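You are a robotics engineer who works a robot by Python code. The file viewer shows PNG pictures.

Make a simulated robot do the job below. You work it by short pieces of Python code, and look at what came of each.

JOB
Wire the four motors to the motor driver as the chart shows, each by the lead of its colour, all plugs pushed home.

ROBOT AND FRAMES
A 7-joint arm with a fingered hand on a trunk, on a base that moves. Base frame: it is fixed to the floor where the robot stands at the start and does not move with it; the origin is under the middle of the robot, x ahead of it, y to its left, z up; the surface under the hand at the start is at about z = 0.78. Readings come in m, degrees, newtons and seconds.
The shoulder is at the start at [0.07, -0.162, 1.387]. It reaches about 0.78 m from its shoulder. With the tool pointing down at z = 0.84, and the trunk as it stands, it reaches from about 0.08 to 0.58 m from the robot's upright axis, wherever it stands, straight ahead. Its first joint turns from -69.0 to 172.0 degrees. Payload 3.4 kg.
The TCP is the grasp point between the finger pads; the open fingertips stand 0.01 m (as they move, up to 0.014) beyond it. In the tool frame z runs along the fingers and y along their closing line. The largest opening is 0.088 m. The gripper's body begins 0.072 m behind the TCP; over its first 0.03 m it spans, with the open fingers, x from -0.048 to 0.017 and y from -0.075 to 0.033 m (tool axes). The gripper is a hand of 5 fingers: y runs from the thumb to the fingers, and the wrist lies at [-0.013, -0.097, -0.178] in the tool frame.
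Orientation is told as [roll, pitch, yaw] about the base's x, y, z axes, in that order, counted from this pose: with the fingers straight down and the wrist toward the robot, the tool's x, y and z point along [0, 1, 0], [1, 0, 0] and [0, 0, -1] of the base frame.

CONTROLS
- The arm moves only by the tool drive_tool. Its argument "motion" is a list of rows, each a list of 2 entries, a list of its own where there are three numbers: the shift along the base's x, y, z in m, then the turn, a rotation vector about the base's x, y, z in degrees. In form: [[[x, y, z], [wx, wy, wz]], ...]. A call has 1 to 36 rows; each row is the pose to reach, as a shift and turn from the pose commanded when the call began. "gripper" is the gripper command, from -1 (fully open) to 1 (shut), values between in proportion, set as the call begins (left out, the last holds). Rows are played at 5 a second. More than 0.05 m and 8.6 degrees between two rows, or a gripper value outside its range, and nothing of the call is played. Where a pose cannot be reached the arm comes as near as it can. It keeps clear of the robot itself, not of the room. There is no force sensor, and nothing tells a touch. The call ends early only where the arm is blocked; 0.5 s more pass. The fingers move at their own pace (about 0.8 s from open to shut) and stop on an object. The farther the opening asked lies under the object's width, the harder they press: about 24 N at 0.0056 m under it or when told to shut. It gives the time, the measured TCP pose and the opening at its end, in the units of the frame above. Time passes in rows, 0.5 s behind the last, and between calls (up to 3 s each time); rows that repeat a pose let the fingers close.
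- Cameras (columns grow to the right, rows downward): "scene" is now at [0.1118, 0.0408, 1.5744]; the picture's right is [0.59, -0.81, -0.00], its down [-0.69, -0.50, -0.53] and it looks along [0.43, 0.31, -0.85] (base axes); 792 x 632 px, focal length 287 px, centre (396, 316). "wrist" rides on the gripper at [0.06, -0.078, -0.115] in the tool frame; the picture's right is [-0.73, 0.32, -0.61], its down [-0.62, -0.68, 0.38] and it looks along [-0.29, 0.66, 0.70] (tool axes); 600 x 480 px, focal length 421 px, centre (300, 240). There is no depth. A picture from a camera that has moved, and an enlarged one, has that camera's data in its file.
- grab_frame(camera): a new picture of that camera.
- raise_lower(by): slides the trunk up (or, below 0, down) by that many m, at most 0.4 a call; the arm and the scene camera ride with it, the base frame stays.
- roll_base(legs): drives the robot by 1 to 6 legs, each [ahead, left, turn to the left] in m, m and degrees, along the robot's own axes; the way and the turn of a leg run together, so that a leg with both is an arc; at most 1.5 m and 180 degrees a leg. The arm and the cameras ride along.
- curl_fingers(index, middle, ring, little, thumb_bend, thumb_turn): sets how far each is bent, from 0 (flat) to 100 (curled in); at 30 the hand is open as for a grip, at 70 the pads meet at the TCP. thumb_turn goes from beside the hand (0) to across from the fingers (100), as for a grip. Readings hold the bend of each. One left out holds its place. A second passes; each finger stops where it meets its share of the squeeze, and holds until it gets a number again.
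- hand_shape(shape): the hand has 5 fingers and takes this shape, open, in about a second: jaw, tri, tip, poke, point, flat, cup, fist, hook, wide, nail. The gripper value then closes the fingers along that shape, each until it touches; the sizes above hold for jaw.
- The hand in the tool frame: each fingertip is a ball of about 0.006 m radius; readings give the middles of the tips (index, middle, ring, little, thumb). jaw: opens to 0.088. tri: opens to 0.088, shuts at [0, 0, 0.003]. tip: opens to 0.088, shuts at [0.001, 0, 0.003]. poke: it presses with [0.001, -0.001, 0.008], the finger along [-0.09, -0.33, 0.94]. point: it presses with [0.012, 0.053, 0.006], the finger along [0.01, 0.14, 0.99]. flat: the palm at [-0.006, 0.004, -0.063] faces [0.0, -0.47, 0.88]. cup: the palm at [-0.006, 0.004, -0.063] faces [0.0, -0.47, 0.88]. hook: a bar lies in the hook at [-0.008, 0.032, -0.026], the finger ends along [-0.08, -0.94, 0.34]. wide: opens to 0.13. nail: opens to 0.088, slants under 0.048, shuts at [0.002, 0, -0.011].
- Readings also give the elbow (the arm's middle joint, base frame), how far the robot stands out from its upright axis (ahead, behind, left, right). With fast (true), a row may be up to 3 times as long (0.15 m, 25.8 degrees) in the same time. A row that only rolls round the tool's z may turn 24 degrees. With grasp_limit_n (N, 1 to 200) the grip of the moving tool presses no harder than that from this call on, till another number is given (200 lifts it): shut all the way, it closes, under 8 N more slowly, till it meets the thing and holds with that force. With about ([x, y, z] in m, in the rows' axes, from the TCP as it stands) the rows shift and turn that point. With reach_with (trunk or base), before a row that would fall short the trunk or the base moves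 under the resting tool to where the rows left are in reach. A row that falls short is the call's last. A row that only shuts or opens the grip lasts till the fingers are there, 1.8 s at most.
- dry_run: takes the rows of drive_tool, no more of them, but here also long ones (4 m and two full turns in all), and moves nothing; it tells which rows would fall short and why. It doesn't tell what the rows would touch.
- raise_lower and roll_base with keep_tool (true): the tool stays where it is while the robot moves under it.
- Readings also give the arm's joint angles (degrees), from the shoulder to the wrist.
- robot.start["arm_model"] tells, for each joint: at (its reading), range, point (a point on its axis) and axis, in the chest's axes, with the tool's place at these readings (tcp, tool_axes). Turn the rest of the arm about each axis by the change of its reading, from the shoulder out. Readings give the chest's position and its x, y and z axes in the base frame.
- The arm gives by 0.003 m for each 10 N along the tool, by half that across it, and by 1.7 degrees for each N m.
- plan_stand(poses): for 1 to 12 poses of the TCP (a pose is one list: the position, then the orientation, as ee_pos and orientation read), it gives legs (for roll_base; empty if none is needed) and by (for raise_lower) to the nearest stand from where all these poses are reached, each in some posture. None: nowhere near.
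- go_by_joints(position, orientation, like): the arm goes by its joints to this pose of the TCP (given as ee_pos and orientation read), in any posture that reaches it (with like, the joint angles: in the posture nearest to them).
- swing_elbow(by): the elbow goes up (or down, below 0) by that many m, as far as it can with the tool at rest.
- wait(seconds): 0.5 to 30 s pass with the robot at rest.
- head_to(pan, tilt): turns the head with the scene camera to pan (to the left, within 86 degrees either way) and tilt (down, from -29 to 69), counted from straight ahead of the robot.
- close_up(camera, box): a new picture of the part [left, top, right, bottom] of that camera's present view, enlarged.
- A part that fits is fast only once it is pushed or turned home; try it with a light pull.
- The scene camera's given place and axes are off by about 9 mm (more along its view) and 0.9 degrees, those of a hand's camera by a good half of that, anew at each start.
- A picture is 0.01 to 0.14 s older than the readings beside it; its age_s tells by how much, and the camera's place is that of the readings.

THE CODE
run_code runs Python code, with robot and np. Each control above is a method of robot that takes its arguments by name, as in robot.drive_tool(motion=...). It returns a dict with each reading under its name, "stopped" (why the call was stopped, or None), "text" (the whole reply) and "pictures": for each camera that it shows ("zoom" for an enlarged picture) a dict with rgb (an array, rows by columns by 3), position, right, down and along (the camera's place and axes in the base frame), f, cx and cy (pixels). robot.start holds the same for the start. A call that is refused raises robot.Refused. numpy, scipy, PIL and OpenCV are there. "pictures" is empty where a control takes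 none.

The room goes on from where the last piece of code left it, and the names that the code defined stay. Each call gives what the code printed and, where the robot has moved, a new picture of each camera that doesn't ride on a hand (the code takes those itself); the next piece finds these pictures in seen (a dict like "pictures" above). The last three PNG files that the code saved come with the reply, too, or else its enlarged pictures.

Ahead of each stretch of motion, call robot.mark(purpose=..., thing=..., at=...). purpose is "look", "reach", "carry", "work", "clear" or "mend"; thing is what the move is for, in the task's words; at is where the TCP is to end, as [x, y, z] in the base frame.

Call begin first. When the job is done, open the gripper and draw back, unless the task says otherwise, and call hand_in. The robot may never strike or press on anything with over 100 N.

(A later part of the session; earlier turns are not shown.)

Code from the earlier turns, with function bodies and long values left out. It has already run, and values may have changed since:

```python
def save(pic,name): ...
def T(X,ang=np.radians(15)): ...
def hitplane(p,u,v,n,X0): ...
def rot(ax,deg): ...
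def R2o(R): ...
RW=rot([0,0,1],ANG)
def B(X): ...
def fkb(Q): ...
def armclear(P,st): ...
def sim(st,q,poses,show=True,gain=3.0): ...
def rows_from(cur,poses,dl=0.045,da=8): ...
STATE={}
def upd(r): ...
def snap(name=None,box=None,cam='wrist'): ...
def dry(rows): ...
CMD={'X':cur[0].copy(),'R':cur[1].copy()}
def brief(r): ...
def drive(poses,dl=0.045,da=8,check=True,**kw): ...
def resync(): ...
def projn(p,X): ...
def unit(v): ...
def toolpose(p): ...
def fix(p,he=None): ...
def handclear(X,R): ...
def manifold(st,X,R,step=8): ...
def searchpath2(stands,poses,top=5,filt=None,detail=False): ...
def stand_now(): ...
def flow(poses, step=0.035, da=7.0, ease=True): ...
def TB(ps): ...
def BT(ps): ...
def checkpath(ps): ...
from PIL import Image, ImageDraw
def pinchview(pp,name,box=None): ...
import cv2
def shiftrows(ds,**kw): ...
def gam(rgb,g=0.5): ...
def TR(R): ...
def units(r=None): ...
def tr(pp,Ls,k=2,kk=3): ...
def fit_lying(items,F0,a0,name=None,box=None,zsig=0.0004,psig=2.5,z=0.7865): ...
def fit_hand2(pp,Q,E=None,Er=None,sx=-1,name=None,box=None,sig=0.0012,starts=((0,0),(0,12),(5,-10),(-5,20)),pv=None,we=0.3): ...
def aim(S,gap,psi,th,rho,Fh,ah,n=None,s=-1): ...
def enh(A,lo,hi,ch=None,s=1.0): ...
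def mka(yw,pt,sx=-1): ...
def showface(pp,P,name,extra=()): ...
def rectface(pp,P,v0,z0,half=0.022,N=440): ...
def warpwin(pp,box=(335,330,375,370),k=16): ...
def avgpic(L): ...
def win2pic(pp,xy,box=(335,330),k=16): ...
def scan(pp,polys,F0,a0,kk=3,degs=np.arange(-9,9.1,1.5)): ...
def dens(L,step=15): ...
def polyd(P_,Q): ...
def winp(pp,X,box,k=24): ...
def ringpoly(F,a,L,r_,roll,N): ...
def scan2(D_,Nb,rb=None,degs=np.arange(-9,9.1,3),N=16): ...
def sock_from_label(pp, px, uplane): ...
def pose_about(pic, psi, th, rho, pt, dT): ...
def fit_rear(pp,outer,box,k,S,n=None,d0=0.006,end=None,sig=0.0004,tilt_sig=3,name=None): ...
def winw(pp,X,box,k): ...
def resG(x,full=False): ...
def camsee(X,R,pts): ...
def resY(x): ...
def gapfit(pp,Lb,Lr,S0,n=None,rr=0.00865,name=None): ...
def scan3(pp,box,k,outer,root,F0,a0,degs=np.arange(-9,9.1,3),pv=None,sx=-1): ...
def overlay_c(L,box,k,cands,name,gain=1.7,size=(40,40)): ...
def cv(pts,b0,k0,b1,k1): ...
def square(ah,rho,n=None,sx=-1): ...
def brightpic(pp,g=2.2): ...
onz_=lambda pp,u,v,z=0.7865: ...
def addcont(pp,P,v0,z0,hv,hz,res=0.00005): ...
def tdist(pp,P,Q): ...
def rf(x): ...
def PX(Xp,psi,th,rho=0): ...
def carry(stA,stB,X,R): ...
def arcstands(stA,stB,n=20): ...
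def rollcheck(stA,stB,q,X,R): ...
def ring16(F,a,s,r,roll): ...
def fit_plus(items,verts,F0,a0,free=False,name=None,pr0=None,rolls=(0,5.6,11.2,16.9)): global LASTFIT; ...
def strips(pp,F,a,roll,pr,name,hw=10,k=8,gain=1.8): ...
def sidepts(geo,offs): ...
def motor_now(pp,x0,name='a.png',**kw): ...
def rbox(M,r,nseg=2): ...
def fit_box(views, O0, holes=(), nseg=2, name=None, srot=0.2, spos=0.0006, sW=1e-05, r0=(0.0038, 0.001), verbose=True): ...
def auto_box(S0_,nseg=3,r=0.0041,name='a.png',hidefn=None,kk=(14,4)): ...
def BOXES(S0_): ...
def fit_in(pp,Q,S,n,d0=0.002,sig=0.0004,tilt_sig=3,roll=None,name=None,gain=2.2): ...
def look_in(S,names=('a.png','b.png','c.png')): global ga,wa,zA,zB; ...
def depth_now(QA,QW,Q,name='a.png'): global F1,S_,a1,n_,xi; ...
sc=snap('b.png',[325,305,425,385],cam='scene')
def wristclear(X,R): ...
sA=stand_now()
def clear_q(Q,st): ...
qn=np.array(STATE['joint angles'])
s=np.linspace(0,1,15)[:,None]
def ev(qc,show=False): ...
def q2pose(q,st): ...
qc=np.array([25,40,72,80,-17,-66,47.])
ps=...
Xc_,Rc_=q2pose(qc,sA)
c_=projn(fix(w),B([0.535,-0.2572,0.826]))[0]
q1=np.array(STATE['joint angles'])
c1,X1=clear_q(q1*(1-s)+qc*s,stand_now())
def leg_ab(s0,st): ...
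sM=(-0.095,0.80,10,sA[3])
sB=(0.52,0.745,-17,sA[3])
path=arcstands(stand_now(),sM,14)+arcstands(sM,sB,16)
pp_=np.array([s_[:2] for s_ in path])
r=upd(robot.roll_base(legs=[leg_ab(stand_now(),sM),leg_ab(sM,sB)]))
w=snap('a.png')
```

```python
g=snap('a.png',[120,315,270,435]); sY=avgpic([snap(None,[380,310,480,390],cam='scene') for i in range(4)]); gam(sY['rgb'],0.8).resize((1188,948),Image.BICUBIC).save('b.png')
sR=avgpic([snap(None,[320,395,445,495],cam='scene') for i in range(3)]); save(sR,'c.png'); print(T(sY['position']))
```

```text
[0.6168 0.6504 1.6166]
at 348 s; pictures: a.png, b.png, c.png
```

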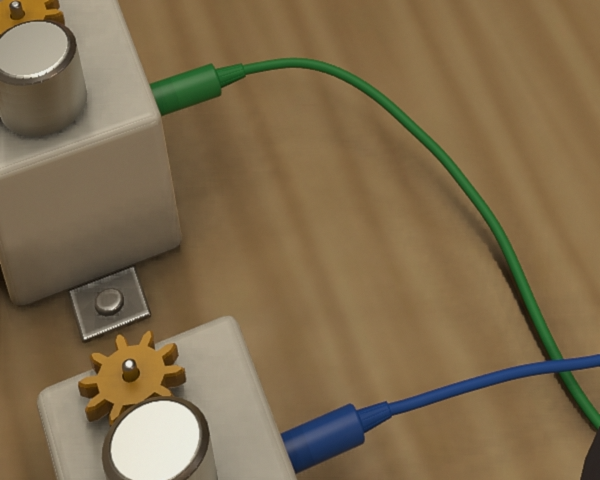

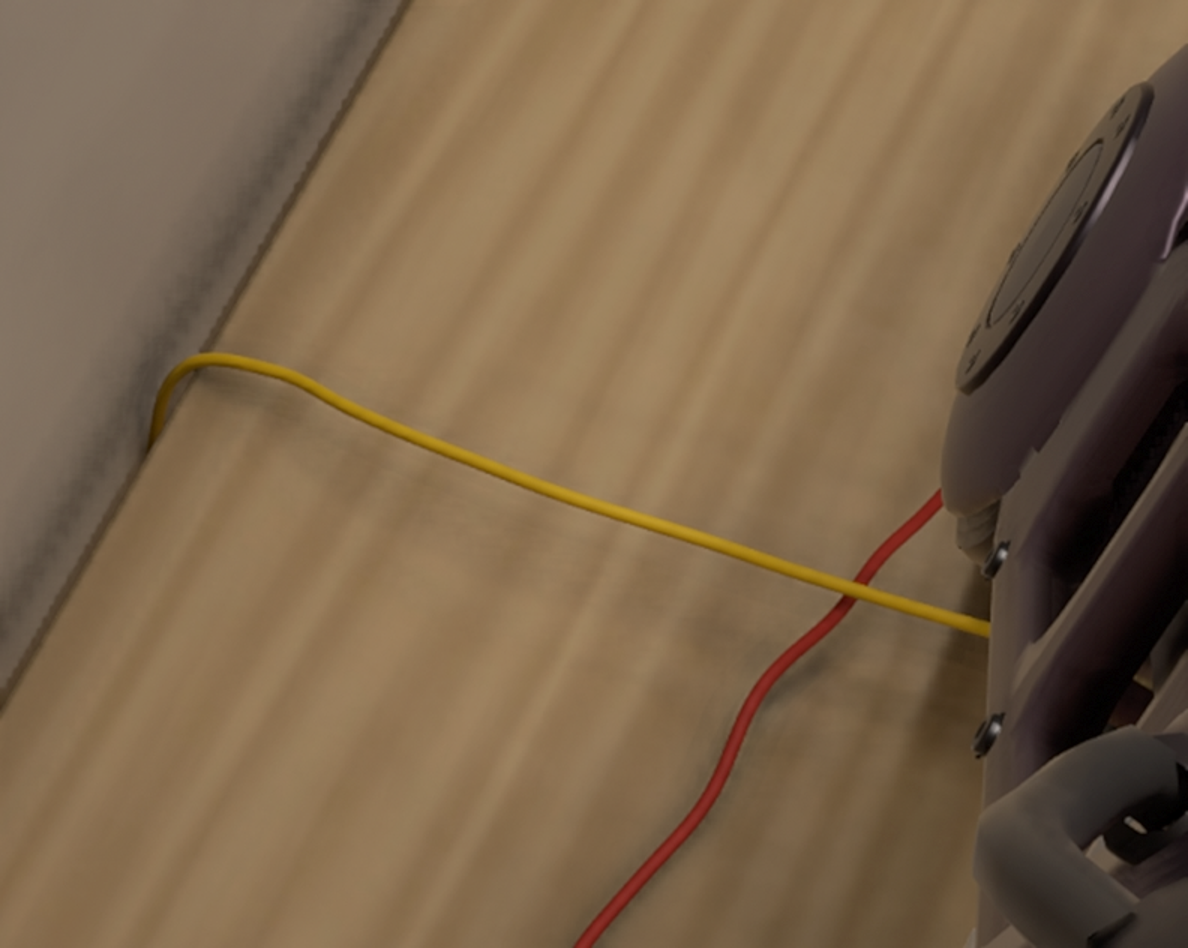

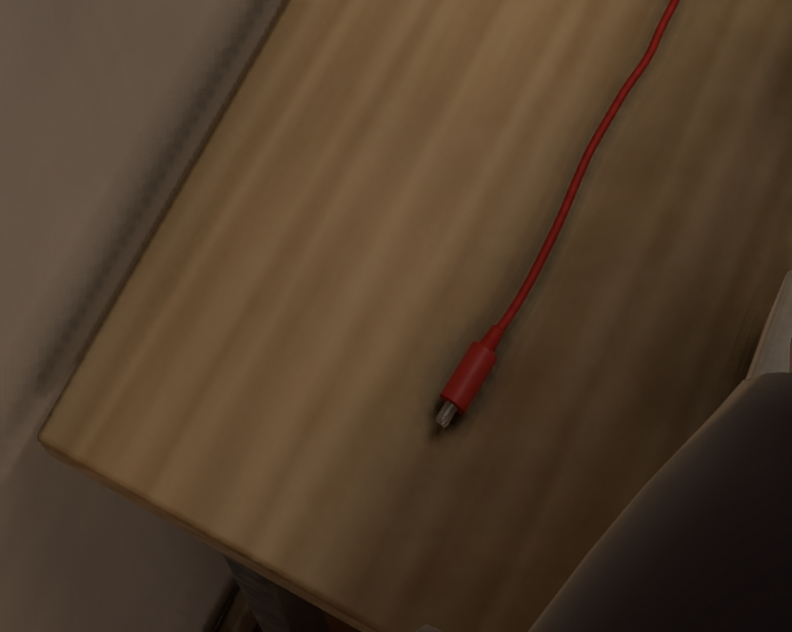

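```python
def ray(p,u,v): return unit(np.array(p['along'])+(u-p['cx'])/p['f']*np.array(p['right'])+(v-p['cy'])/p['f']*np.array(p['down']))
def tri_curve(p1,L1,p2,L2,dmin=0.05,dmax=1.4):
    D2=dens(np.array(L2,float),step=0.5); out=[]
    for u,v in L1:
        ds=np.arange(dmin,dmax,0.0003); X=np.array(p1['position'])+ds[:,None]*ray(p1,u,v); uv=projn(p2,X); 
        from scipy.spatial import cKDTree
        d,_=cKDTree(D2).query(uv); i=d.argmin(); out.append([*T(X[i]),d[i]])
    return np.array(out)
L2=[(225,120),(226,155),(213,200),(210,250),(215,305),(232,370),(238,430),(245,470),(255,520),(270,580),(282,630)]
L1=np.array([(205,358),(250,366),(300,380),(350,408),(450,452),(550,490),(650,523),(750,555),(860,592),(985,628)])/1.5
print(tri_curve(sY,L1,sc,L2,0.6).round(3))
for pp,uv in ((sY,(410/1.5,0)),(sY,(195/1.5,378/1.5)),(sY,(0,712/1.5)),(sR,(40,438)),(sc,(0,160)),(sc,(225,127)),(sc,(790,46))): print(onz_(pp,*uv,0.78).round(3))
print('red',onz_(sR,443,425),onz_(sR,484,347),onz_(sR,530,282),onz_(sR,590,150))
```

```text
[[ 0.866  0.124  0.783 11.737]
 [ 0.85   0.126  0.792  0.137]
 [ 0.833  0.127  0.797  0.043]
 [ 0.816  0.131  0.798  0.11 ]
 [ 0.782  0.137  0.806  0.097]
 [ 0.751  0.139  0.81   0.152]
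 [ 0.722  0.138  0.81   0.196]
 [ 0.694  0.135  0.81   0.176]
 [ 0.662  0.135  0.812  0.231]
 [ 0.628  0.133  0.815  0.216]]
Traceback (most recent call last):
  File "code441", line 12, in <module>
    for pp,uv in ((sY,(410/1.5,0)),(sY,(195/1.5,378/1.5)),(sY,(0,712/1.5)),(sR,(40,438)),(sc,(0,160)),(sc,(225,127)),(sc,(790,46))): print(onz_(pp,*uv,0.78).round(3))
                                                                                                                                           ~~~~^^^^^^^^^^^^^
  File "code343", line 1, in <lambda>
    onz_=lambda pp,u,v,z=0.7865:T(hitplane(pp,u,v,[0,0,1],[0,0,z]))
                                  ~~~~~~~~^^^^^^^^^^^^^^^^^^^^^^^^
  File "code3", line 6, in hitplane
    o,d=ray(p,u,v); n=np.array(n); return o+d*((np.array(X0)-o)@n)/(d@n)
    ^^^
ValueError: too many values to unpack (expected 2)
at 348 s; pictures: none, as the robot has not moved
```

```python
def ray(p,u,v): return np.array(p['position']),unit(np.array(p['along'])+(u-p['cx'])/p['f']*np.array(p['right'])+(v-p['cy'])/p['f']*np.array(p['down']))
from scipy.spatial import cKDTree
def tri_curve(p1,L1,p2,L2,dmin=0.05,dmax=1.4):
    tree=cKDTree(dens(np.array(L2,float),step=0.5)); o_=[]
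    for u,v in L1:
        ds=np.arange(dmin,dmax,0.0003); X=np.array(p1['position'])+ds[:,None]*ray(p1,u,v)[1]; d,_=tree.query(projn(p2,X)); i=d.argmin(); o_.append([*T(X[i]),d[i]])
    return np.array(o_)
for pp,uv in ((sY,(410/1.5,0)),(sY,(195/1.5,378/1.5)),(sY,(0,712/1.5)),(sR,(40,438)),(sc,(0,160)),(sc,(225,127)),(sc,(790,46))): print(onz_(pp,*uv,0.78).round(3))
print('red',onz_(sR,443,425),onz_(sR,484,347),onz_(sR,530,282),onz_(sR,590,150))
print('wrist check', onz_(fix(g),283,452,0.826), onz_(fix(g),152,97,0.826))
```

```text
[ 0.867 -0.035  0.78 ]
[0.866 0.129 0.78 ]
[0.867 0.253 0.78 ]
[0.865 0.564 0.78 ]
[0.858 0.232 0.78 ]
[0.858 0.127 0.78 ]
[ 0.856 -0.149  0.78 ]
red [0.7137 0.4879 0.7865] [0.7114 0.453  0.7865] [0.7047 0.4202 0.7865] [0.704  0.3556 0.7865]
wrist check [ 0.5456 -0.2577  0.826 ] [ 0.5447 -0.4082  0.826 ]
at 348 s; pictures: none, as the robot has not moved
```

```python
s0=stand_now()
cordP=[PX([0.765,0.13,0.87],0,10),PX([0.765,0.13,0.794],0,10),PX([0.81,0.128,0.81],0,28),PX([0.843,0.125,0.85],0,40),PX([0.843,0.125,1.0],0,42),PX([0.78,0.22,1.0],15,25),PX([0.75,0.35,0.98],40,12),PX([0.74,0.22,0.85],55,8),PX([0.76,0.34,0.787],85,3)]
print([min(handclear(*p_).items(),key=lambda o:o[1]) for p_ in cordP])
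res1=searchpath2([(s0[0],s0[1],s0[2],z) for z in (1.30,1.32,1.34,1.36,1.38)],cordP[:6],top=8,filt=lambda q:(q[:,2]>30)&(q[:,2]<120)&(abs(q[:,4])<70))
for st_,K in res1[:2]:
    print(st_); sim(st_,K[0],cordP[1:],gain=0); print('with null gain'); sim(st_,K[0],cordP[1:],gain=3)
```

```text
[('cam', 53), ('fing', 13), ('little', 27), ('fing', 24), ('fing', 25), ('fing', 80), ('fing', 92), ('fing', 69), ('fing', 6)]
[  0.533    0.7473 -16.3      1.34  ] mar 5 at [5, 5] clear 0.077 err 0.0 [[14, 13, 49, 72, -11, -53, 30], [-2, 12, 44, 113, 18, -76, 29]]
[  0.533    0.7473 -16.3      1.32  ] mar 7 at [5, 5] clear 0.006 err 0.0 [[5, 22, 34, 77, -3, -59, 45], [-11, 24, 36, 115, 23, -74, 46]]
[  0.533    0.7473 -16.3      1.3   ] mar 2 at [5, 5] clear 0.019 err 0.0 [[5, 22, 35, 81, -2, -64, 44], [-9, 24, 38, 118, 24, -79, 45]]
(np.float64(0.5329811755484539), np.float64(0.7473185843473907), np.float64(-16.3), np.float64(1.34))
   [0.7654 0.129  0.7831] [ 18.  16.  49.  47. -15. -34.  35.] mar 34 clear 0.088 err 0.0 elbow [0.63 0.44 1.07]
   [0.8137 0.127  0.7998] [ 17.  18.  46.  44.  12. -24.  26.] mar 39 clear 0.087 err 0.0 elbow [0.62 0.44 1.07]
   [0.8488 0.124  0.8408] [ 15.  18.  43.  50.  29. -25.  22.] mar 41 clear 0.074 err 0.0 elbow [0.62 0.44 1.07]
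   [0.8491 0.124  0.991 ] [ 15.  14.  48.  88.  16. -57.  36.] mar 24 clear 0.074 err 0.0 elbow [0.62 0.46 1.06]
   [0.7834 0.2199 0.9896] [ -2.  12.  44. 113.  18. -76.  29.] mar 5 clear 0.076 err 0.0 elbow [0.54 0.49 1.04]
   [0.7512 0.3497 0.9691] [-20.   6.  33. 132.  20. -79.  16.] mar 2 clear 0.065 err 0.0 elbow [0.47 0.55 1.04]
   [0.7408 0.2194 0.8391] [-13.  26.  31.  80.  48. -49. -18.] mar 7 clear -0.009 err 0.0 elbow [0.48 0.44 1.07]
   [0.7609 0.339  0.7761] [-16.  22.  15.  80.  55. -43. -45.] mar 33 clear -0.007 err 0.0 elbow [0.47 0.47 1.06]
with null gain
   [0.7654 0.129  0.7831] [ 17.  16.  49.  47. -15. -34.  35.] mar 34 clear 0.088 err 0.0 elbow [0.63 0.44 1.07]
   [0.8137 0.127  0.7998] [ 17.  18.  46.  44.  12. -24.  26.] mar 39 clear 0.087 err 0.0 elbow [0.62 0.44 1.07]
   [0.8488 0.124  0.8408] [ 15.  18.  43.  50.  29. -24.  23.] mar 41 clear 0.074 err 0.0 elbow [0.61 0.44 1.07]
   [0.8491 0.124  0.991 ] [ 14.  15.  47.  88.  16. -57.  37.] mar 24 clear 0.074 err 0.0 elbow [0.61 0.45 1.06]
   [0.7834 0.2199 0.9896] [ -4.  14.  42. 113.  19. -75.  33.] mar 6 clear 0.059 err 0.0 elbow [0.53 0.48 1.05]
   [0.7512 0.3497 0.9691] [-25.  15.  28. 132.  21. -75.  28.] mar 6 clear 0.031 err 0.0 elbow [0.43 0.51 1.06]
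   [0.7408 0.2194 0.8391] [-18.  36.  17.  80.  53. -39.  -6.] mar 12 clear -0.048 err 0.0 elbow [0.45 0.41 1.1 ]
   [0.7609 0.339  0.7761] [-17.  34.  -1.  80.  60. -31. -32.] mar 44 clear -0.048 err 0.0 elbow [0.46 0.42 1.09]
(np.float64(0.5329811755484539), np.float64(0.7473185843473907), np.float64(-16.3), np.float64(1.32))
   [0.7654 0.129  0.7831] [ 10.  21.  32.  55.  -7. -41.  49.] mar 27 clear 0.074 err 0.0 elbow [0.59 0.43 1.05]
   [0.8137 0.127  0.7998] [ 10.  22.  32.  53.  11. -29.  45.] mar 42 clear 0.079 err 0.0 elbow [0.59 0.43 1.05]
   [0.8488 0.124  0.8408] [ 10.  22.  31.  58.  23. -26.  43.] mar 45 clear 0.074 err 0.0 elbow [0.59 0.43 1.05]
   [0.8491 0.124  0.991 ] [  7.  24.  37.  91.  19. -57.  52.] mar 24 clear 0.069 err 0.0 elbow [0.57 0.43 1.05]
   [0.7834 0.2199 0.9896] [-11.  24.  36. 115.  23. -74.  47.] mar 7 clear 0.006 err 0.0 elbow [0.49 0.45 1.05]
   [0.7512 0.3497 0.9691] [-27.  22.  26. 135.  22. -76.  36.] mar 5 clear -0.004 err 0.0 elbow [0.42 0.48 1.06]
   [0.7408 0.2194 0.8391] [-21.  39.  18.  85.  52. -40.  -1.] mar 10 clear -0.055 err 0.0 elbow [0.44 0.4  1.09]
   [0.7609 0.339  0.7761] [-20.  37.  -1.  86.  57. -32. -25.] mar 43 clear -0.055 err 0.0 elbow [0.45 0.41 1.08]
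with null gain
   [0.7654 0.129  0.7831] [ 10.  21.  32.  55.  -7. -41.  49.] mar 27 clear 0.074 err 0.0 elbow [0.59 0.43 1.05]
   [0.8137 0.127  0.7998] [ 10.  22.  32.  53.  11. -29.  45.] mar 42 clear 0.079 err 0.0 elbow [0.59 0.43 1.05]
   [0.8488 0.124  0.8408] [  9.  23.  31.  58.  23. -26.  43.] mar 45 clear 0.074 err 0.0 elbow [0.59 0.43 1.05]
   [0.8491 0.124  0.991 ] [  6.  24.  36.  91.  19. -57.  53.] mar 24 clear 0.066 err 0.0 elbow [0.57 0.42 1.05]
   [0.7834 0.2199 0.9896] [-13.  27.  34. 115.  24. -73.  50.] mar 8 clear -0.008 err 0.0 elbow [0.48 0.44 1.05]
   [0.7512 0.3497 0.9691] [-31.  30.  22. 135.  22. -73.  45.] mar 8 clear -0.026 err 0.0 elbow [0.4  0.45 1.08]
   [0.7408 0.2194 0.8391] [-24.  49.   7.  85.  53. -31.  12.] mar 15 clear -0.043 err 0.0 elbow [0.44 0.37 1.13]
   [0.7609 0.339  0.7761] [-18.  47. -15.  86.  55. -22. -11.] mar 42 clear -0.036 err 0.0 elbow [0.45 0.37 1.11]
at 348 s; pictures: none, as the robot has not moved
```

```python
st1=(s0[0],s0[1],s0[2],1.34); Qm=manifold(st1,*cordP[0]); Qm=Qm[(Qm[:,2]>20)&(Qm[:,2]<130)&(abs(Qm[:,4])<80)]; Qm=Qm[np.argsort(Qm[:,2])]
qn=np.array(STATE['joint angles']); s=np.linspace(0,1,15)[:,None]
for q_ in Qm:
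    qe,w_=sim(st1,q_,cordP[1:5],show=False,gain=0); c2,X2=clear_q(qn*(1-s)+q_*s,s0); print(q_.round(),qe.round(),np.round(w_,3),'joint path',c2.min().round(3),armclear(fkb(q_[None])[2],st1)[1][0,3].round(2))
print(camsee(*cordP[0],B(np.array([[0.765,0.13,0.807],[0.854,0.125,0.79],[0.70,0.13,0.81]]).T).T if False else [B(x) for x in ([0.765,0.13,0.807],[0.854,0.125,0.79],[0.70,0.13,0.81])]))
```

```text
[  6.  22.  33.  72.  -3. -55.  47.] [  6.  24.  35.  88.  19. -53.  53.] [28.435  0.064  0.   ] joint path 0.053 [0.57 0.44 1.06]
[ 14.  13.  49.  72. -11. -53.  30.] [ 15.  14.  48.  88.  16. -57.  36.] [23.929  0.074  0.   ] joint path 0.053 [0.62 0.47 1.06]
[ 23.   7.  63.  72. -16. -51.  15.] [ 24.   8.  60.  88.  12. -60.  21.] [20.829  0.074  0.   ] joint path 0.053 [0.66 0.48 1.07]
[ 32.   4.  78.  72. -21. -47.  -0.] [ 34.   3.  73.  88.   7. -62.   6.] [18.719  0.074  0.   ] joint path 0.053 [0.7  0.48 1.08]
[ 38.   3.  87.  72. -23. -44.  -9.] [ 41.   2.  81.  88.   4. -63.  -3.] [18.004  0.074  0.   ] joint path 0.053 [0.72 0.48 1.1 ]
[ 48.   4. 102.  72. -25. -40. -24.] [ 52.   1.  94.  88.  -2. -63. -18.] [17.744  0.038  0.   ] joint path 0.053 [0.76 0.47 1.13]
[ 52.   5. 109.  72. -26. -37. -32.] [ 58.   2. 101.  88.  -4. -63. -25.] [18.08   0.024  0.   ] joint path 0.05 [0.77 0.46 1.15]
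[ 56.   7. 115.  72. -26. -35. -41.] [ 64.   3. 108.  88.  -7. -62. -33.] [18.739  0.014  0.   ] joint path 0.042 [0.77 0.45 1.16]
[ 60.   9. 122.  72. -25. -33. -49.] [ 69.   5. 115.  88.  -9. -61. -41.] [19.74   0.007  0.   ] joint path 0.037 [0.78 0.44 1.18]
[ 64.  11. 128.  72. -24. -31. -58.] [ 75.   8. 122.  88. -12. -60. -49.] [14.785  0.005  0.   ] joint path 0.034 [0.78 0.42 1.19]
([[251.0, 369.0], [68.0, 267.0], [374.0, 438.0]], 'angle off axis 103')
at 348 s; pictures: none, as the robot has not moved
```

```python
dz=s0[3]-1.34; X_,R_=cordP[0]
robot.mark(purpose='reach',thing='yellow lead, to lift its plug from behind the table',at=B(cordP[1][0]).tolist())
r=upd(robot.go_by_joints(position=B(X_+[0,0,dz]).tolist(),orientation=R2o(RW@R_).tolist(),like=[27,5,70,72,-18,-49,8])); brief(r); resync()
snap(); wY0=snap('a.png')
if r['stopped'] is None:
    r=upd(robot.raise_lower(by=-float(dz))); brief(r); resync(); snap(); wY1=snap('b.png')
```

```text
t 350.1 stopped None tcp(T) [0.765  0.1302 0.9351] ori [10.1, -0.1, -75.4] w 0.0305 q [26.1, 3.9, 69.2, 73.8, -18.5, -49.3, 9.2]
   elbow(T) [0.6801 0.4842 1.1481] base [0.3214, 0.8598, -1.3] chest z 1.4199 bend [65.0, 93.0, 95.0, 96.0, 46.0, 100.0]
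t 351.6 stopped None tcp(T) [0.7653 0.1296 0.86  ] ori [10.1, 0.1, -74.9] w 0.0305 q [26.0, 3.9, 69.0, 74.0, -18.0, -49.7, 8.6]
   elbow(T) [0.6809 0.4851 1.0703] base [0.3214, 0.8598, -1.3] chest z 1.3423 bend [65.0, 93.0, 95.0, 96.0, 46.0, 100.0]
at 352 s; pictures: scene, a.png, b.png
```

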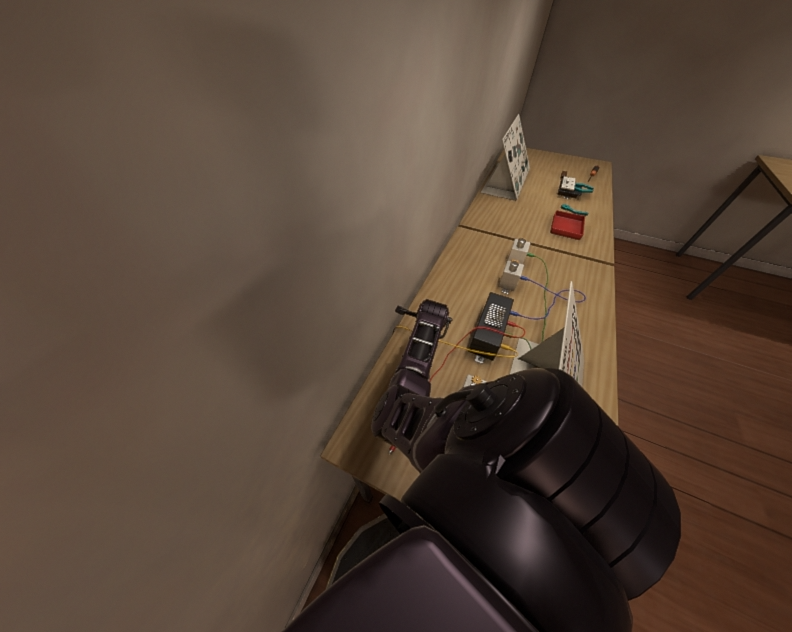

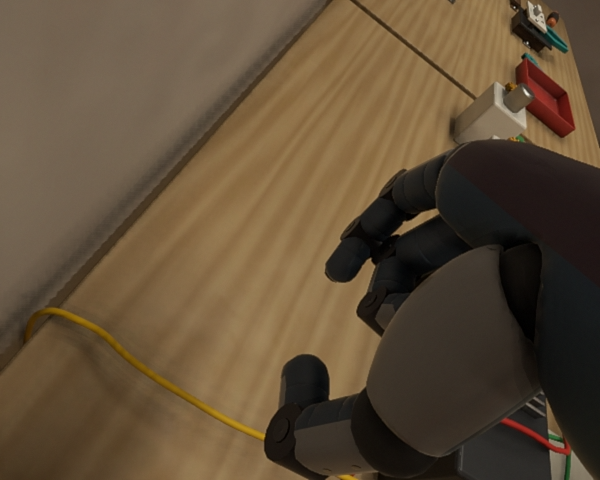

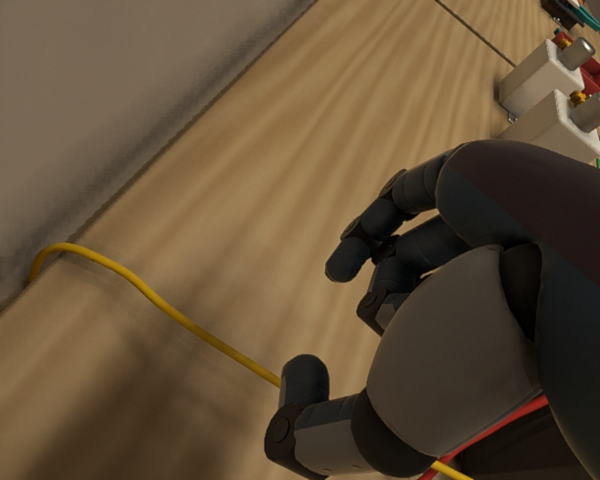

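```python
def centerline(pp,poly,col='yellow',hw=8,step=8):
    P=dens(np.array(poly,float),step=step); d=np.gradient(P,axis=0); d/=np.linalg.norm(d,axis=1,keepdims=True); nr=np.stack([d[:,1],-d[:,0]],1); t=np.arange(-hw,hw+.01,0.25)
    X=P[:,None]+t[None,:,None]*nr[:,None]; im=cv2.remap(pp['rgb'].astype(np.float32),(X[...,0]-0.5).astype(np.float32),(X[...,1]-0.5).astype(np.float32),cv2.INTER_LINEAR)
    r_,g_,b_=im[...,0],im[...,1],im[...,2]
    f=np.clip((np.minimum(r_,g_*1.3)-b_)/(r_+5)-0.62,0,0.15) if col=='yellow' else np.clip((r_-g_)/(r_+5)-0.45,0,0.15)
    ok=f.sum(1)>0.3; c=(f*t).sum(1)/(f.sum(1)+1e-9); return (P+c[:,None]*nr)[ok],((f>0.075).sum(1)*0.25)[ok]
A0,w0=centerline(wY0,[(28,335),(35,316),(52,311),(75,318),(103,333),(135,362),(180,392),(230,421),(262,437)])
A1,w1=centerline(wY1,[(32,275),(42,253),(62,246),(90,254),(130,276),(160,303),(210,338),(275,380)])
c3=tri_curve(fix(wY1),A1[::2],fix(wY0),A0,0.1,0.4); print(c3.round(4))
print([onz_(fix(wY1),*uv,0.78).round(4) for uv in ((2,317),(100,213),(200,116),(310,8))])
sD=avgpic([snap(None,[450,300,550,380],cam='scene') for i in range(3)]); gam(sD['rgb'],0.8).resize((1188,948),Image.BICUBIC).save('b.png')
g=snap('a.png',[0,210,150,330])
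```

```text
[[0.8818 0.111  0.7191 0.0139]
 [0.8759 0.1146 0.7509 0.0679]
 [0.8675 0.1172 0.7767 0.041 ]
 [0.8581 0.1176 0.7895 0.0874]
 [0.8491 0.1182 0.7944 0.2205]
 [0.841  0.1188 0.7975 0.2326]
 [0.8329 0.1199 0.8006 0.1398]
 [0.8252 0.1226 0.8047 0.2245]
 [0.8184 0.1246 0.8058 0.0229]
 [0.8117 0.1266 0.8072 0.2218]
 [0.8044 0.128  0.8081 0.1739]
 [0.7973 0.1293 0.8095 0.0608]
 [0.79   0.1299 0.8097 0.1919]
 [0.7827 0.1302 0.8098 0.0323]
 [0.7756 0.1309 0.811  0.0585]
 [0.7684 0.1315 0.8119 0.1371]
 [0.7611 0.1318 0.8122 0.138 ]
 [0.7538 0.1323 0.8128 0.1325]]
[array([0.861 , 0.1541, 0.78  ]), array([0.8627, 0.0893, 0.78  ]), array([ 0.8614, -0.0136,  0.78  ]), array([ 0.8594, -0.2454,  0.78  ])]
at 352 s; pictures: b.png, a.png
```

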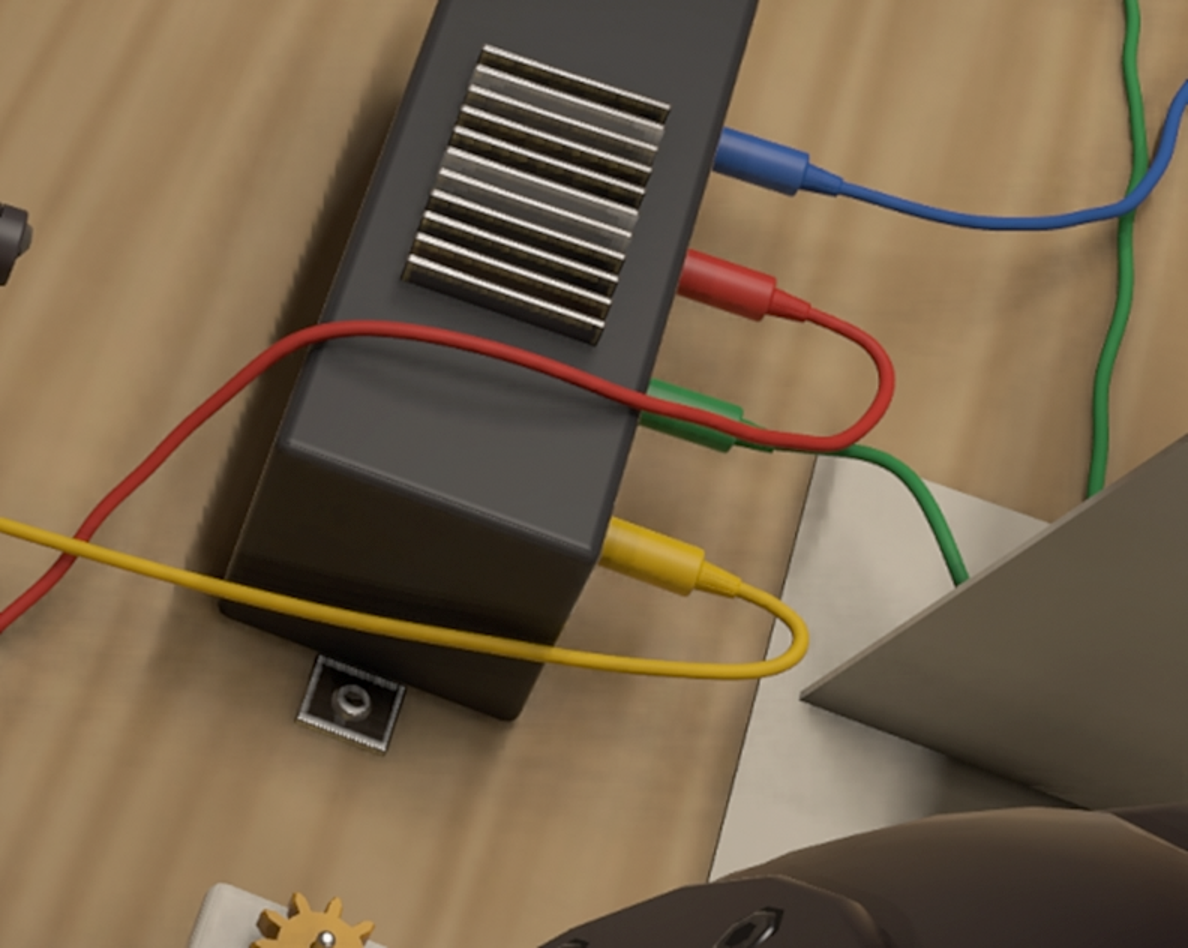

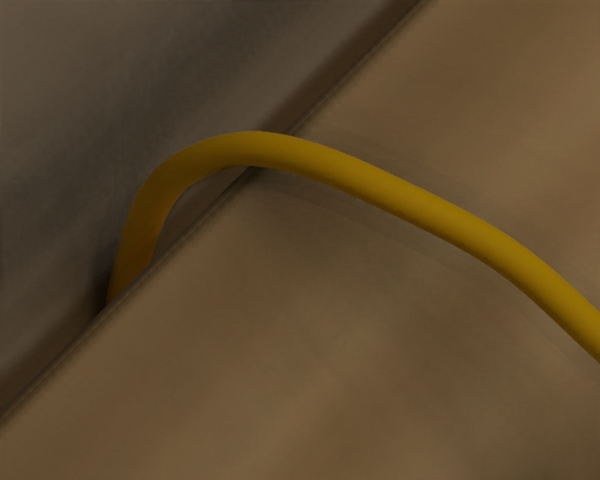

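```python
hk=PX([0.80,0.1288,0.7955],0,20); print(handclear(*hk))
robot.mark(purpose='reach',thing='yellow lead, to lift its plug from behind the table',at=B(hk[0]).tolist())
ps=flow(TB([PX([0.788,0.1295,0.832],0,17),hk]),step=0.02,da=5); checkpath(ps)
r=drive(ps,dl=0.049,da=8.5)
snap(); w=snap('a.png'); pinchview(w,'b.png')
A2,w2=centerline(w,[(0,0),(1,1)]) if False else (None,None)
print(projn(fix(w),np.array([B(x[:3]) for x in c3[4:]])).round())
```

```text
{'cam': 37, 'bar': 58, 'little': 17, 'palm': 44, 'fing': 15}
7 rows; end q [ 27.  14.  70.  39.  -7. -24.   9.] margin 29 armclear 0.081 err 0.0000 {'cam': 37, 'bar': 58, 'little': 17, 'palm': 44, 'fing': 15}
t 353.5 stopped None tcp(T) [0.8027 0.1266 0.7839] ori [20.0, -0.1, -75.2] w 0.0305 q [26.2, 12.2, 69.7, 43.0, -7.4, -25.1, 10.1]
   elbow(T) [0.6649 0.4424 1.0789] base [0.3214, 0.8598, -1.3] chest z 1.3423 bend [65.0, 93.0, 95.0, 96.0, 46.0, 100.0]
[[202. 227.]
 [225. 234.]
 [248. 242.]
 [270. 252.]
 [289. 265.]
 [308. 277.]
 [329. 290.]
 [351. 302.]
 [373. 315.]
 [395. 327.]
 [419. 338.]
 [442. 349.]
 [465. 361.]
 [489. 373.]]
at 353 s; pictures: scene, a.png, b.png
```

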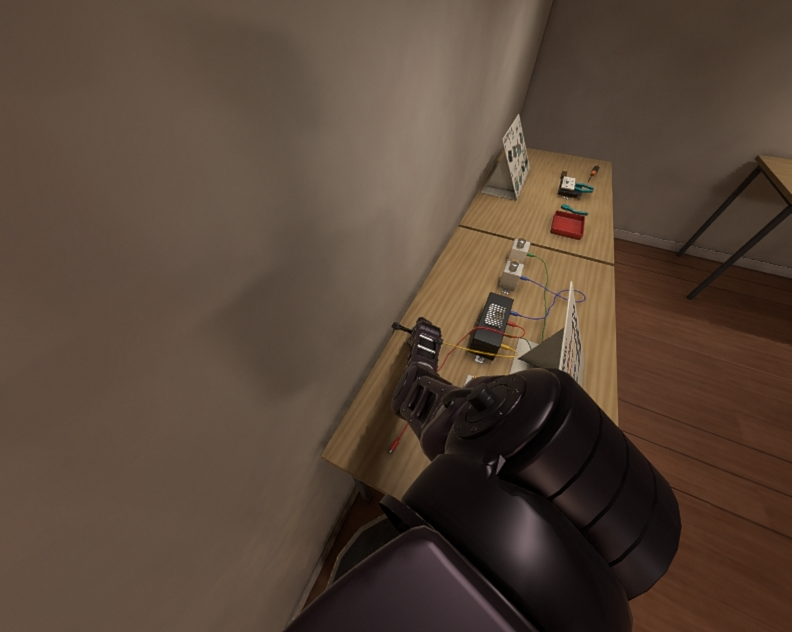

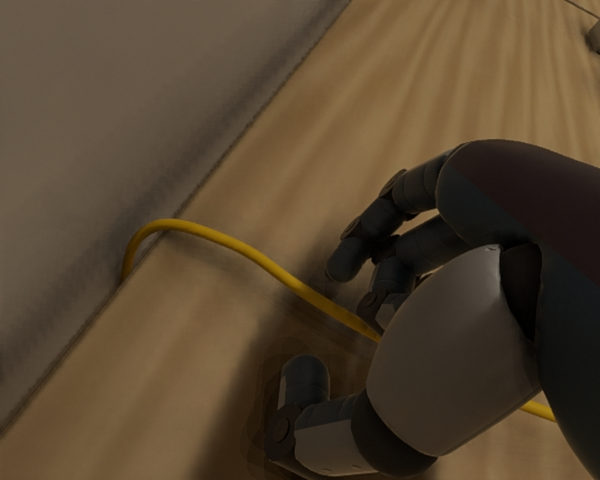

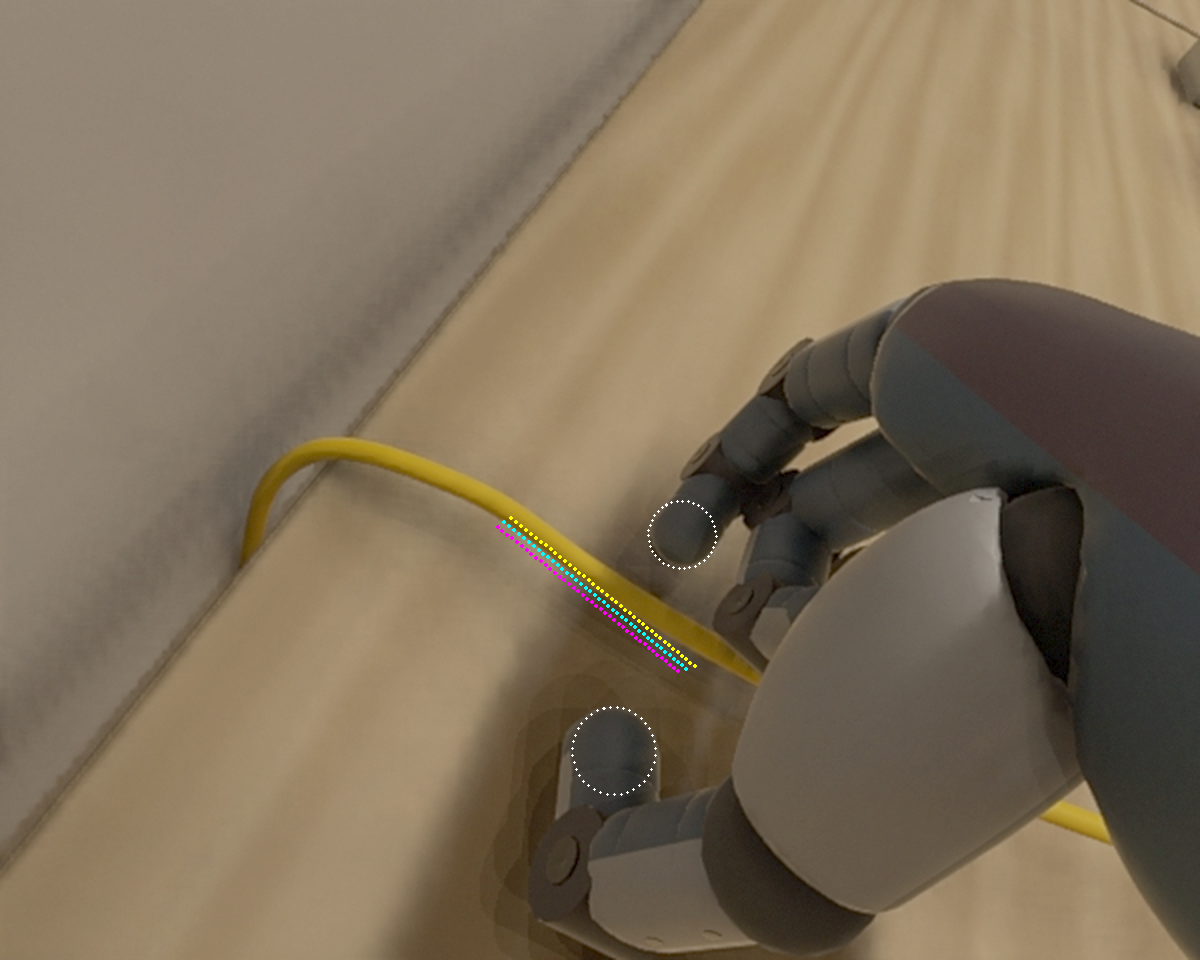

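```python
A2,w2=centerline(w,[(127,262),(140,235),(165,224),(200,230),(250,251),(300,288),(340,313),(378,337)])
Xt,Rt=toolpose(w); pf=fix(w)
for (u,v),wd in list(zip(A2,w2))[6::2]:
    X=hitplane(pf,u,v,B([0,1,0]),B([0,0.125,0]))
    for it in range(3): X=hitplane(pf,u,v,B([0,1,0]),B([0,np.interp(T(X)[0],c3[::-1,0],c3[::-1,1]),0]))
    print(T(X).round(4),'was %.4f'%np.interp(T(X)[0],c3[::-1,0],c3[::-1,2]),'tool',(Rt.T@(X-Xt)*1e3).round(1),'dia %.2f'%(wd*((X-pf['position'])@pf['along'])/pf['f']*1e3))
print([round(wd*((B(x[:3])-fix(wY1)['position'])@fix(wY1)['along'])/421*1e3,2) for x,wd in zip(c3[4:],w1[::2][4:])])
print(onz_(pf,545,412,0.81),projn(pf,B([0.73,0.133,0.812])))
g=avgpic([snap(None,[290,250,415,350]) for i in range(5)]); gam(np.clip(g['rgb']*1.8,0,255).astype(np.uint8),0.7).resize((1200,960),Image.BICUBIC).save('b.png')
```

```text
[0.8625 0.1174 0.7851] was 0.7834 tool [57.5  9.3 19.4] dia 3.32
[0.8561 0.1177 0.7895] was 0.7906 tool [52.9  9.  13.1] dia 3.50
[0.8497 0.1181 0.7922] was 0.7941 tool [47.9  8.6  8.4] dia 3.53
[0.8435 0.1186 0.7939] was 0.7965 tool [42.6  8.1  4.7] dia 3.50
[0.8374 0.1193 0.7956] was 0.7989 tool [37.4  7.5  1. ] dia 3.46
[0.8313 0.1205 0.7971] was 0.8015 tool [32.2  6.3 -2.5] dia 3.50
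[0.8256 0.1225 0.7986] was 0.8045 tool [27.4  4.3 -5.9] dia 3.28
[0.82   0.1242 0.7993] was 0.8055 tool [22.4  2.6 -8.4] dia 3.33
[0.8145 0.1258 0.8   ] was 0.8066 tool [ 17.5   1.  -11. ] dia 3.76
[0.8089 0.1271 0.8003] was 0.8076 tool [ 12.3  -0.3 -13.2] dia 3.58
[0.8032 0.1282 0.8009] was 0.8084 tool [  7.2  -1.3 -15.7] dia 3.40
[0.7976 0.1292 0.8015] was 0.8094 tool [  2.   -2.3 -18.1] dia 3.23
[0.7921 0.1297 0.8014] was 0.8097 tool [ -3.1  -2.8 -20. ] dia 3.07
[0.7865 0.13   0.8006] was 0.8098 tool [ -8.7  -3.1 -21.2] dia 1.62
[np.float64(3.76), np.float64(3.51), np.float64(3.58), np.float64(3.52), np.float64(3.6), np.float64(3.47), np.float64(3.57), np.float64(3.24), np.float64(3.15), np.float64(3.16), np.float64(3.16), np.float64(3.27), np.float64(3.28), np.float64(3.18)]
[0.7328 0.1335 0.81  ] [[558.6768 412.8554]]
at 353 s; pictures: b.png
```

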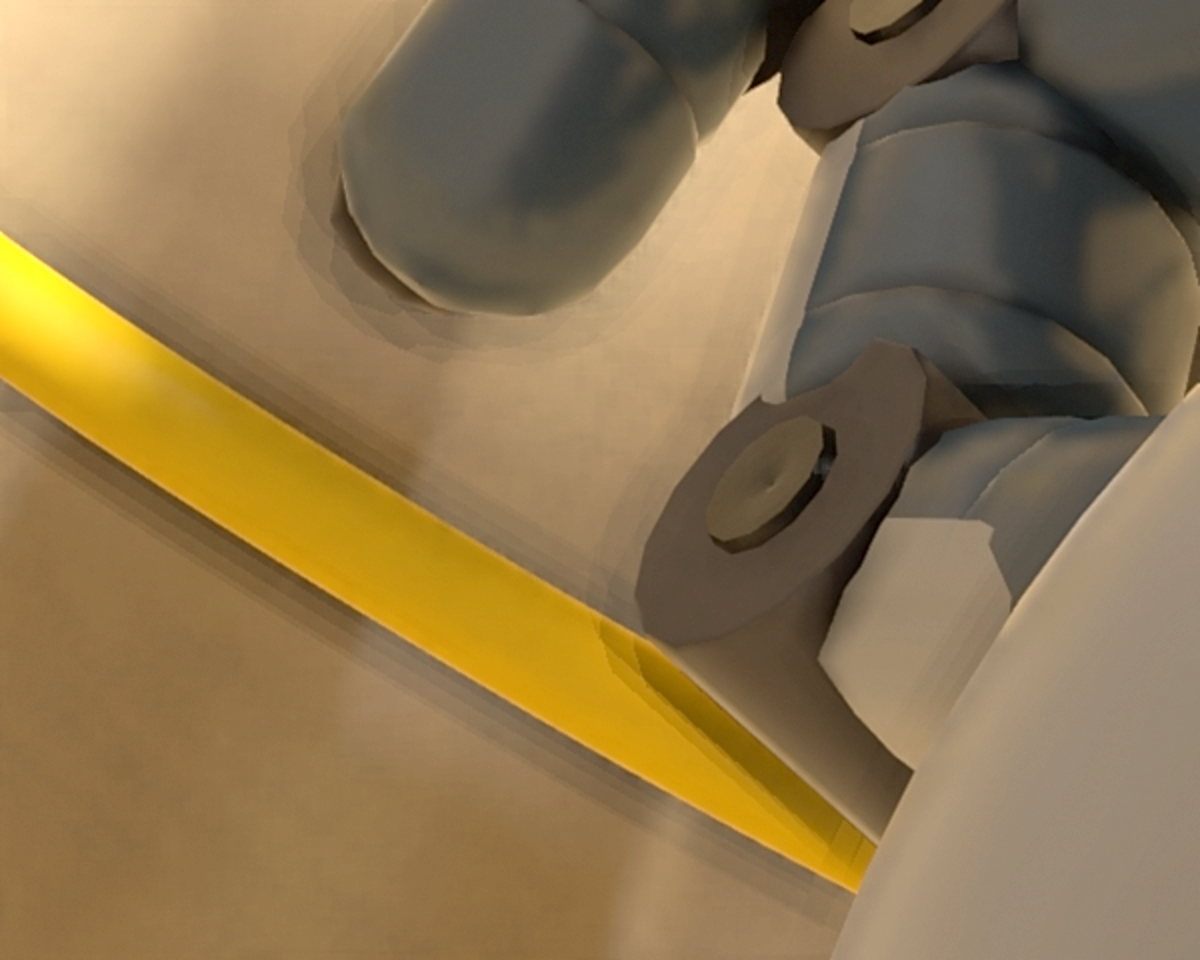

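```python
hk2=PX([0.80,0.130,0.7935],0,11); print(handclear(*hk2))
r=drive(TB([hk2]),dl=0.01,da=4.6)
r=shiftrows([[0,0,0]]*2,gripper=1)
snap(); w=snap('a.png'); g=avgpic([snap(None,[260,240,410,360]) for i in range(5)]); gam(np.clip(g['rgb']*1.8,0,255).astype(np.uint8),0.7).resize((1200,960),Image.BICUBIC).save('b.png'); print(w['tips'])
```

```text
{'cam': 19, 'bar': 40, 'little': 19, 'palm': 44, 'fing': 13}
t 354.4 stopped None tcp(T) [0.8009 0.1287 0.7816] ori [11.0, -0.5, -75.1] w 0.0305 q [31.0, 11.5, 73.8, 40.8, -31.7, -25.5, 20.6]
   elbow(T) [0.6836 0.4394 1.0923] base [0.3214, 0.8598, -1.3] chest z 1.3423 bend [65.0, 93.0, 95.0, 96.0, 46.0, 100.0]
t 356.5 stopped None tcp(T) [0.8008 0.1288 0.7814] ori [11.1, -0.3, -75.1] w 0.0001 q [31.0, 11.5, 73.8, 40.9, -31.7, -25.5, 20.6]
   elbow(T) [0.6836 0.4394 1.0923] base [0.3214, 0.8598, -1.3] chest z 1.3423 bend [77.0, 95.0, 96.0, 98.0, 54.0, 100.0]
[[ 0.0046  0.0001 -0.0119]
 [-0.0076 -0.0031 -0.0415]
 [-0.0215 -0.0058 -0.0481]
 [-0.0298 -0.0059 -0.0537]
 [ 0.0022 -0.0061 -0.0122]]
at 358 s; pictures: scene, a.png, b.png
```

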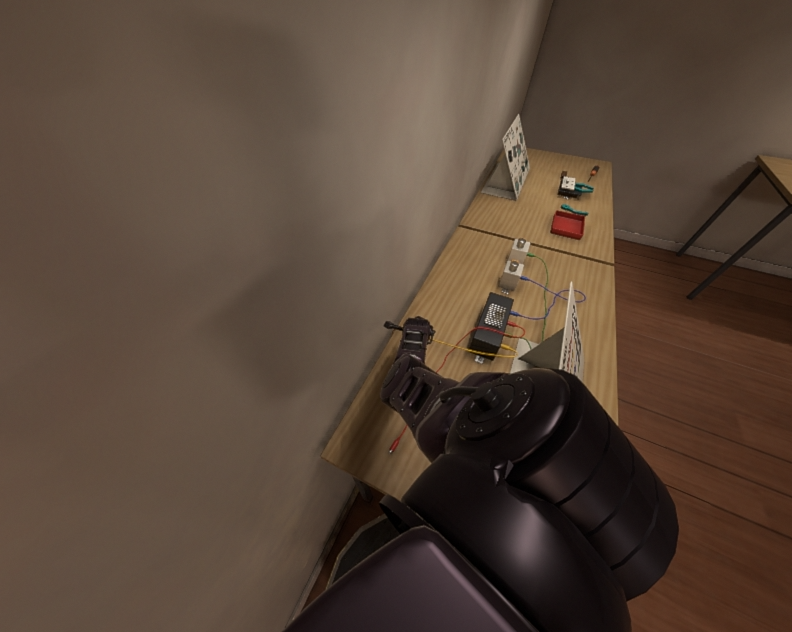

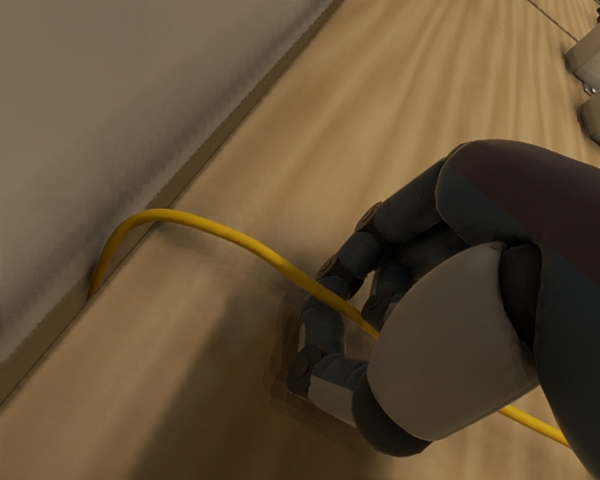

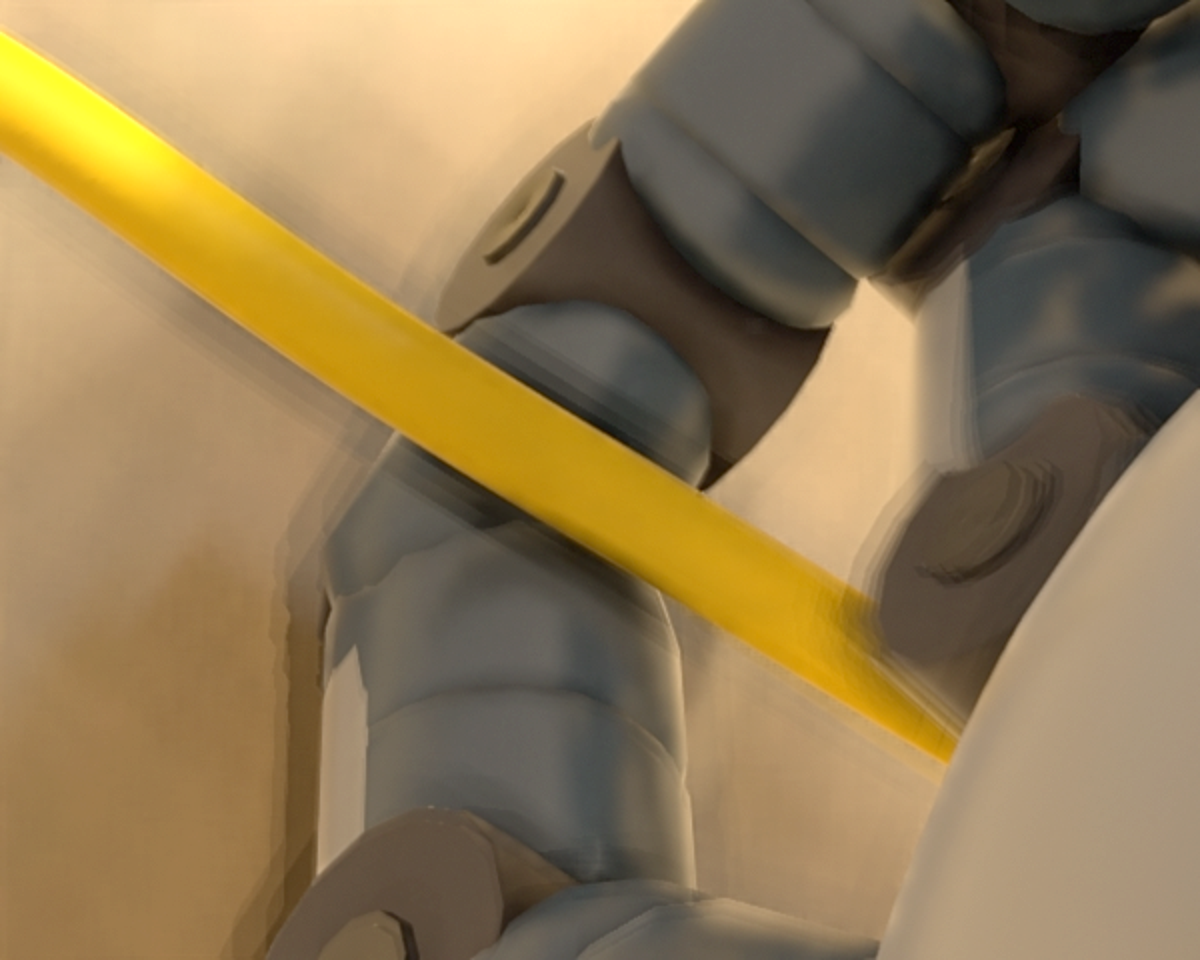

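```python
REF=np.array(robot.grab_frame(camera='scene')['pictures']['scene']['position'])
robot.mark(purpose='mend',thing='yellow lead, lifting its plug from behind the table',at=B([0.845,0.125,0.99]).tolist())
ps=flow(TB([PX([0.808,0.128,0.82],0,16),PX([0.832,0.124,0.86],0,29)]),step=0.013,da=3.5); checkpath(ps)
r=drive(ps,dl=0.049,da=8.5); print(units(r))
snap(); w=snap('a.png'); sD=snap('b.png',[380,290,540,418],cam='scene'); print(w['tips'][[0,4]])
```

```text
9 rows; end q [ 28.   9.  70.  58.   2. -37.   5.] margin 32 armclear 0.065 err 0.0000 {'cam': 20, 'bar': 40, 'little': 23, 'palm': 45, 'fing': 16}
t 362.3 stopped None tcp(T) [0.836  0.1229 0.8489] ori [28.8, 0.1, -75.3] w 0.0001 q [28.0, 7.3, 69.3, 60.2, 0.9, -37.6, 6.9]
   elbow(T) [0.6808 0.4616 1.0797] base [0.3214, 0.8598, -1.3] chest z 1.3423 bend [77.0, 100.0, 100.0, 100.0, 57.0, 100.0]
[-0.4  0.   0. ]
[[ 0.0044  0.0003 -0.011 ]
 [ 0.0026 -0.0044 -0.0127]]
at 363 s; pictures: scene, a.png, b.png
```

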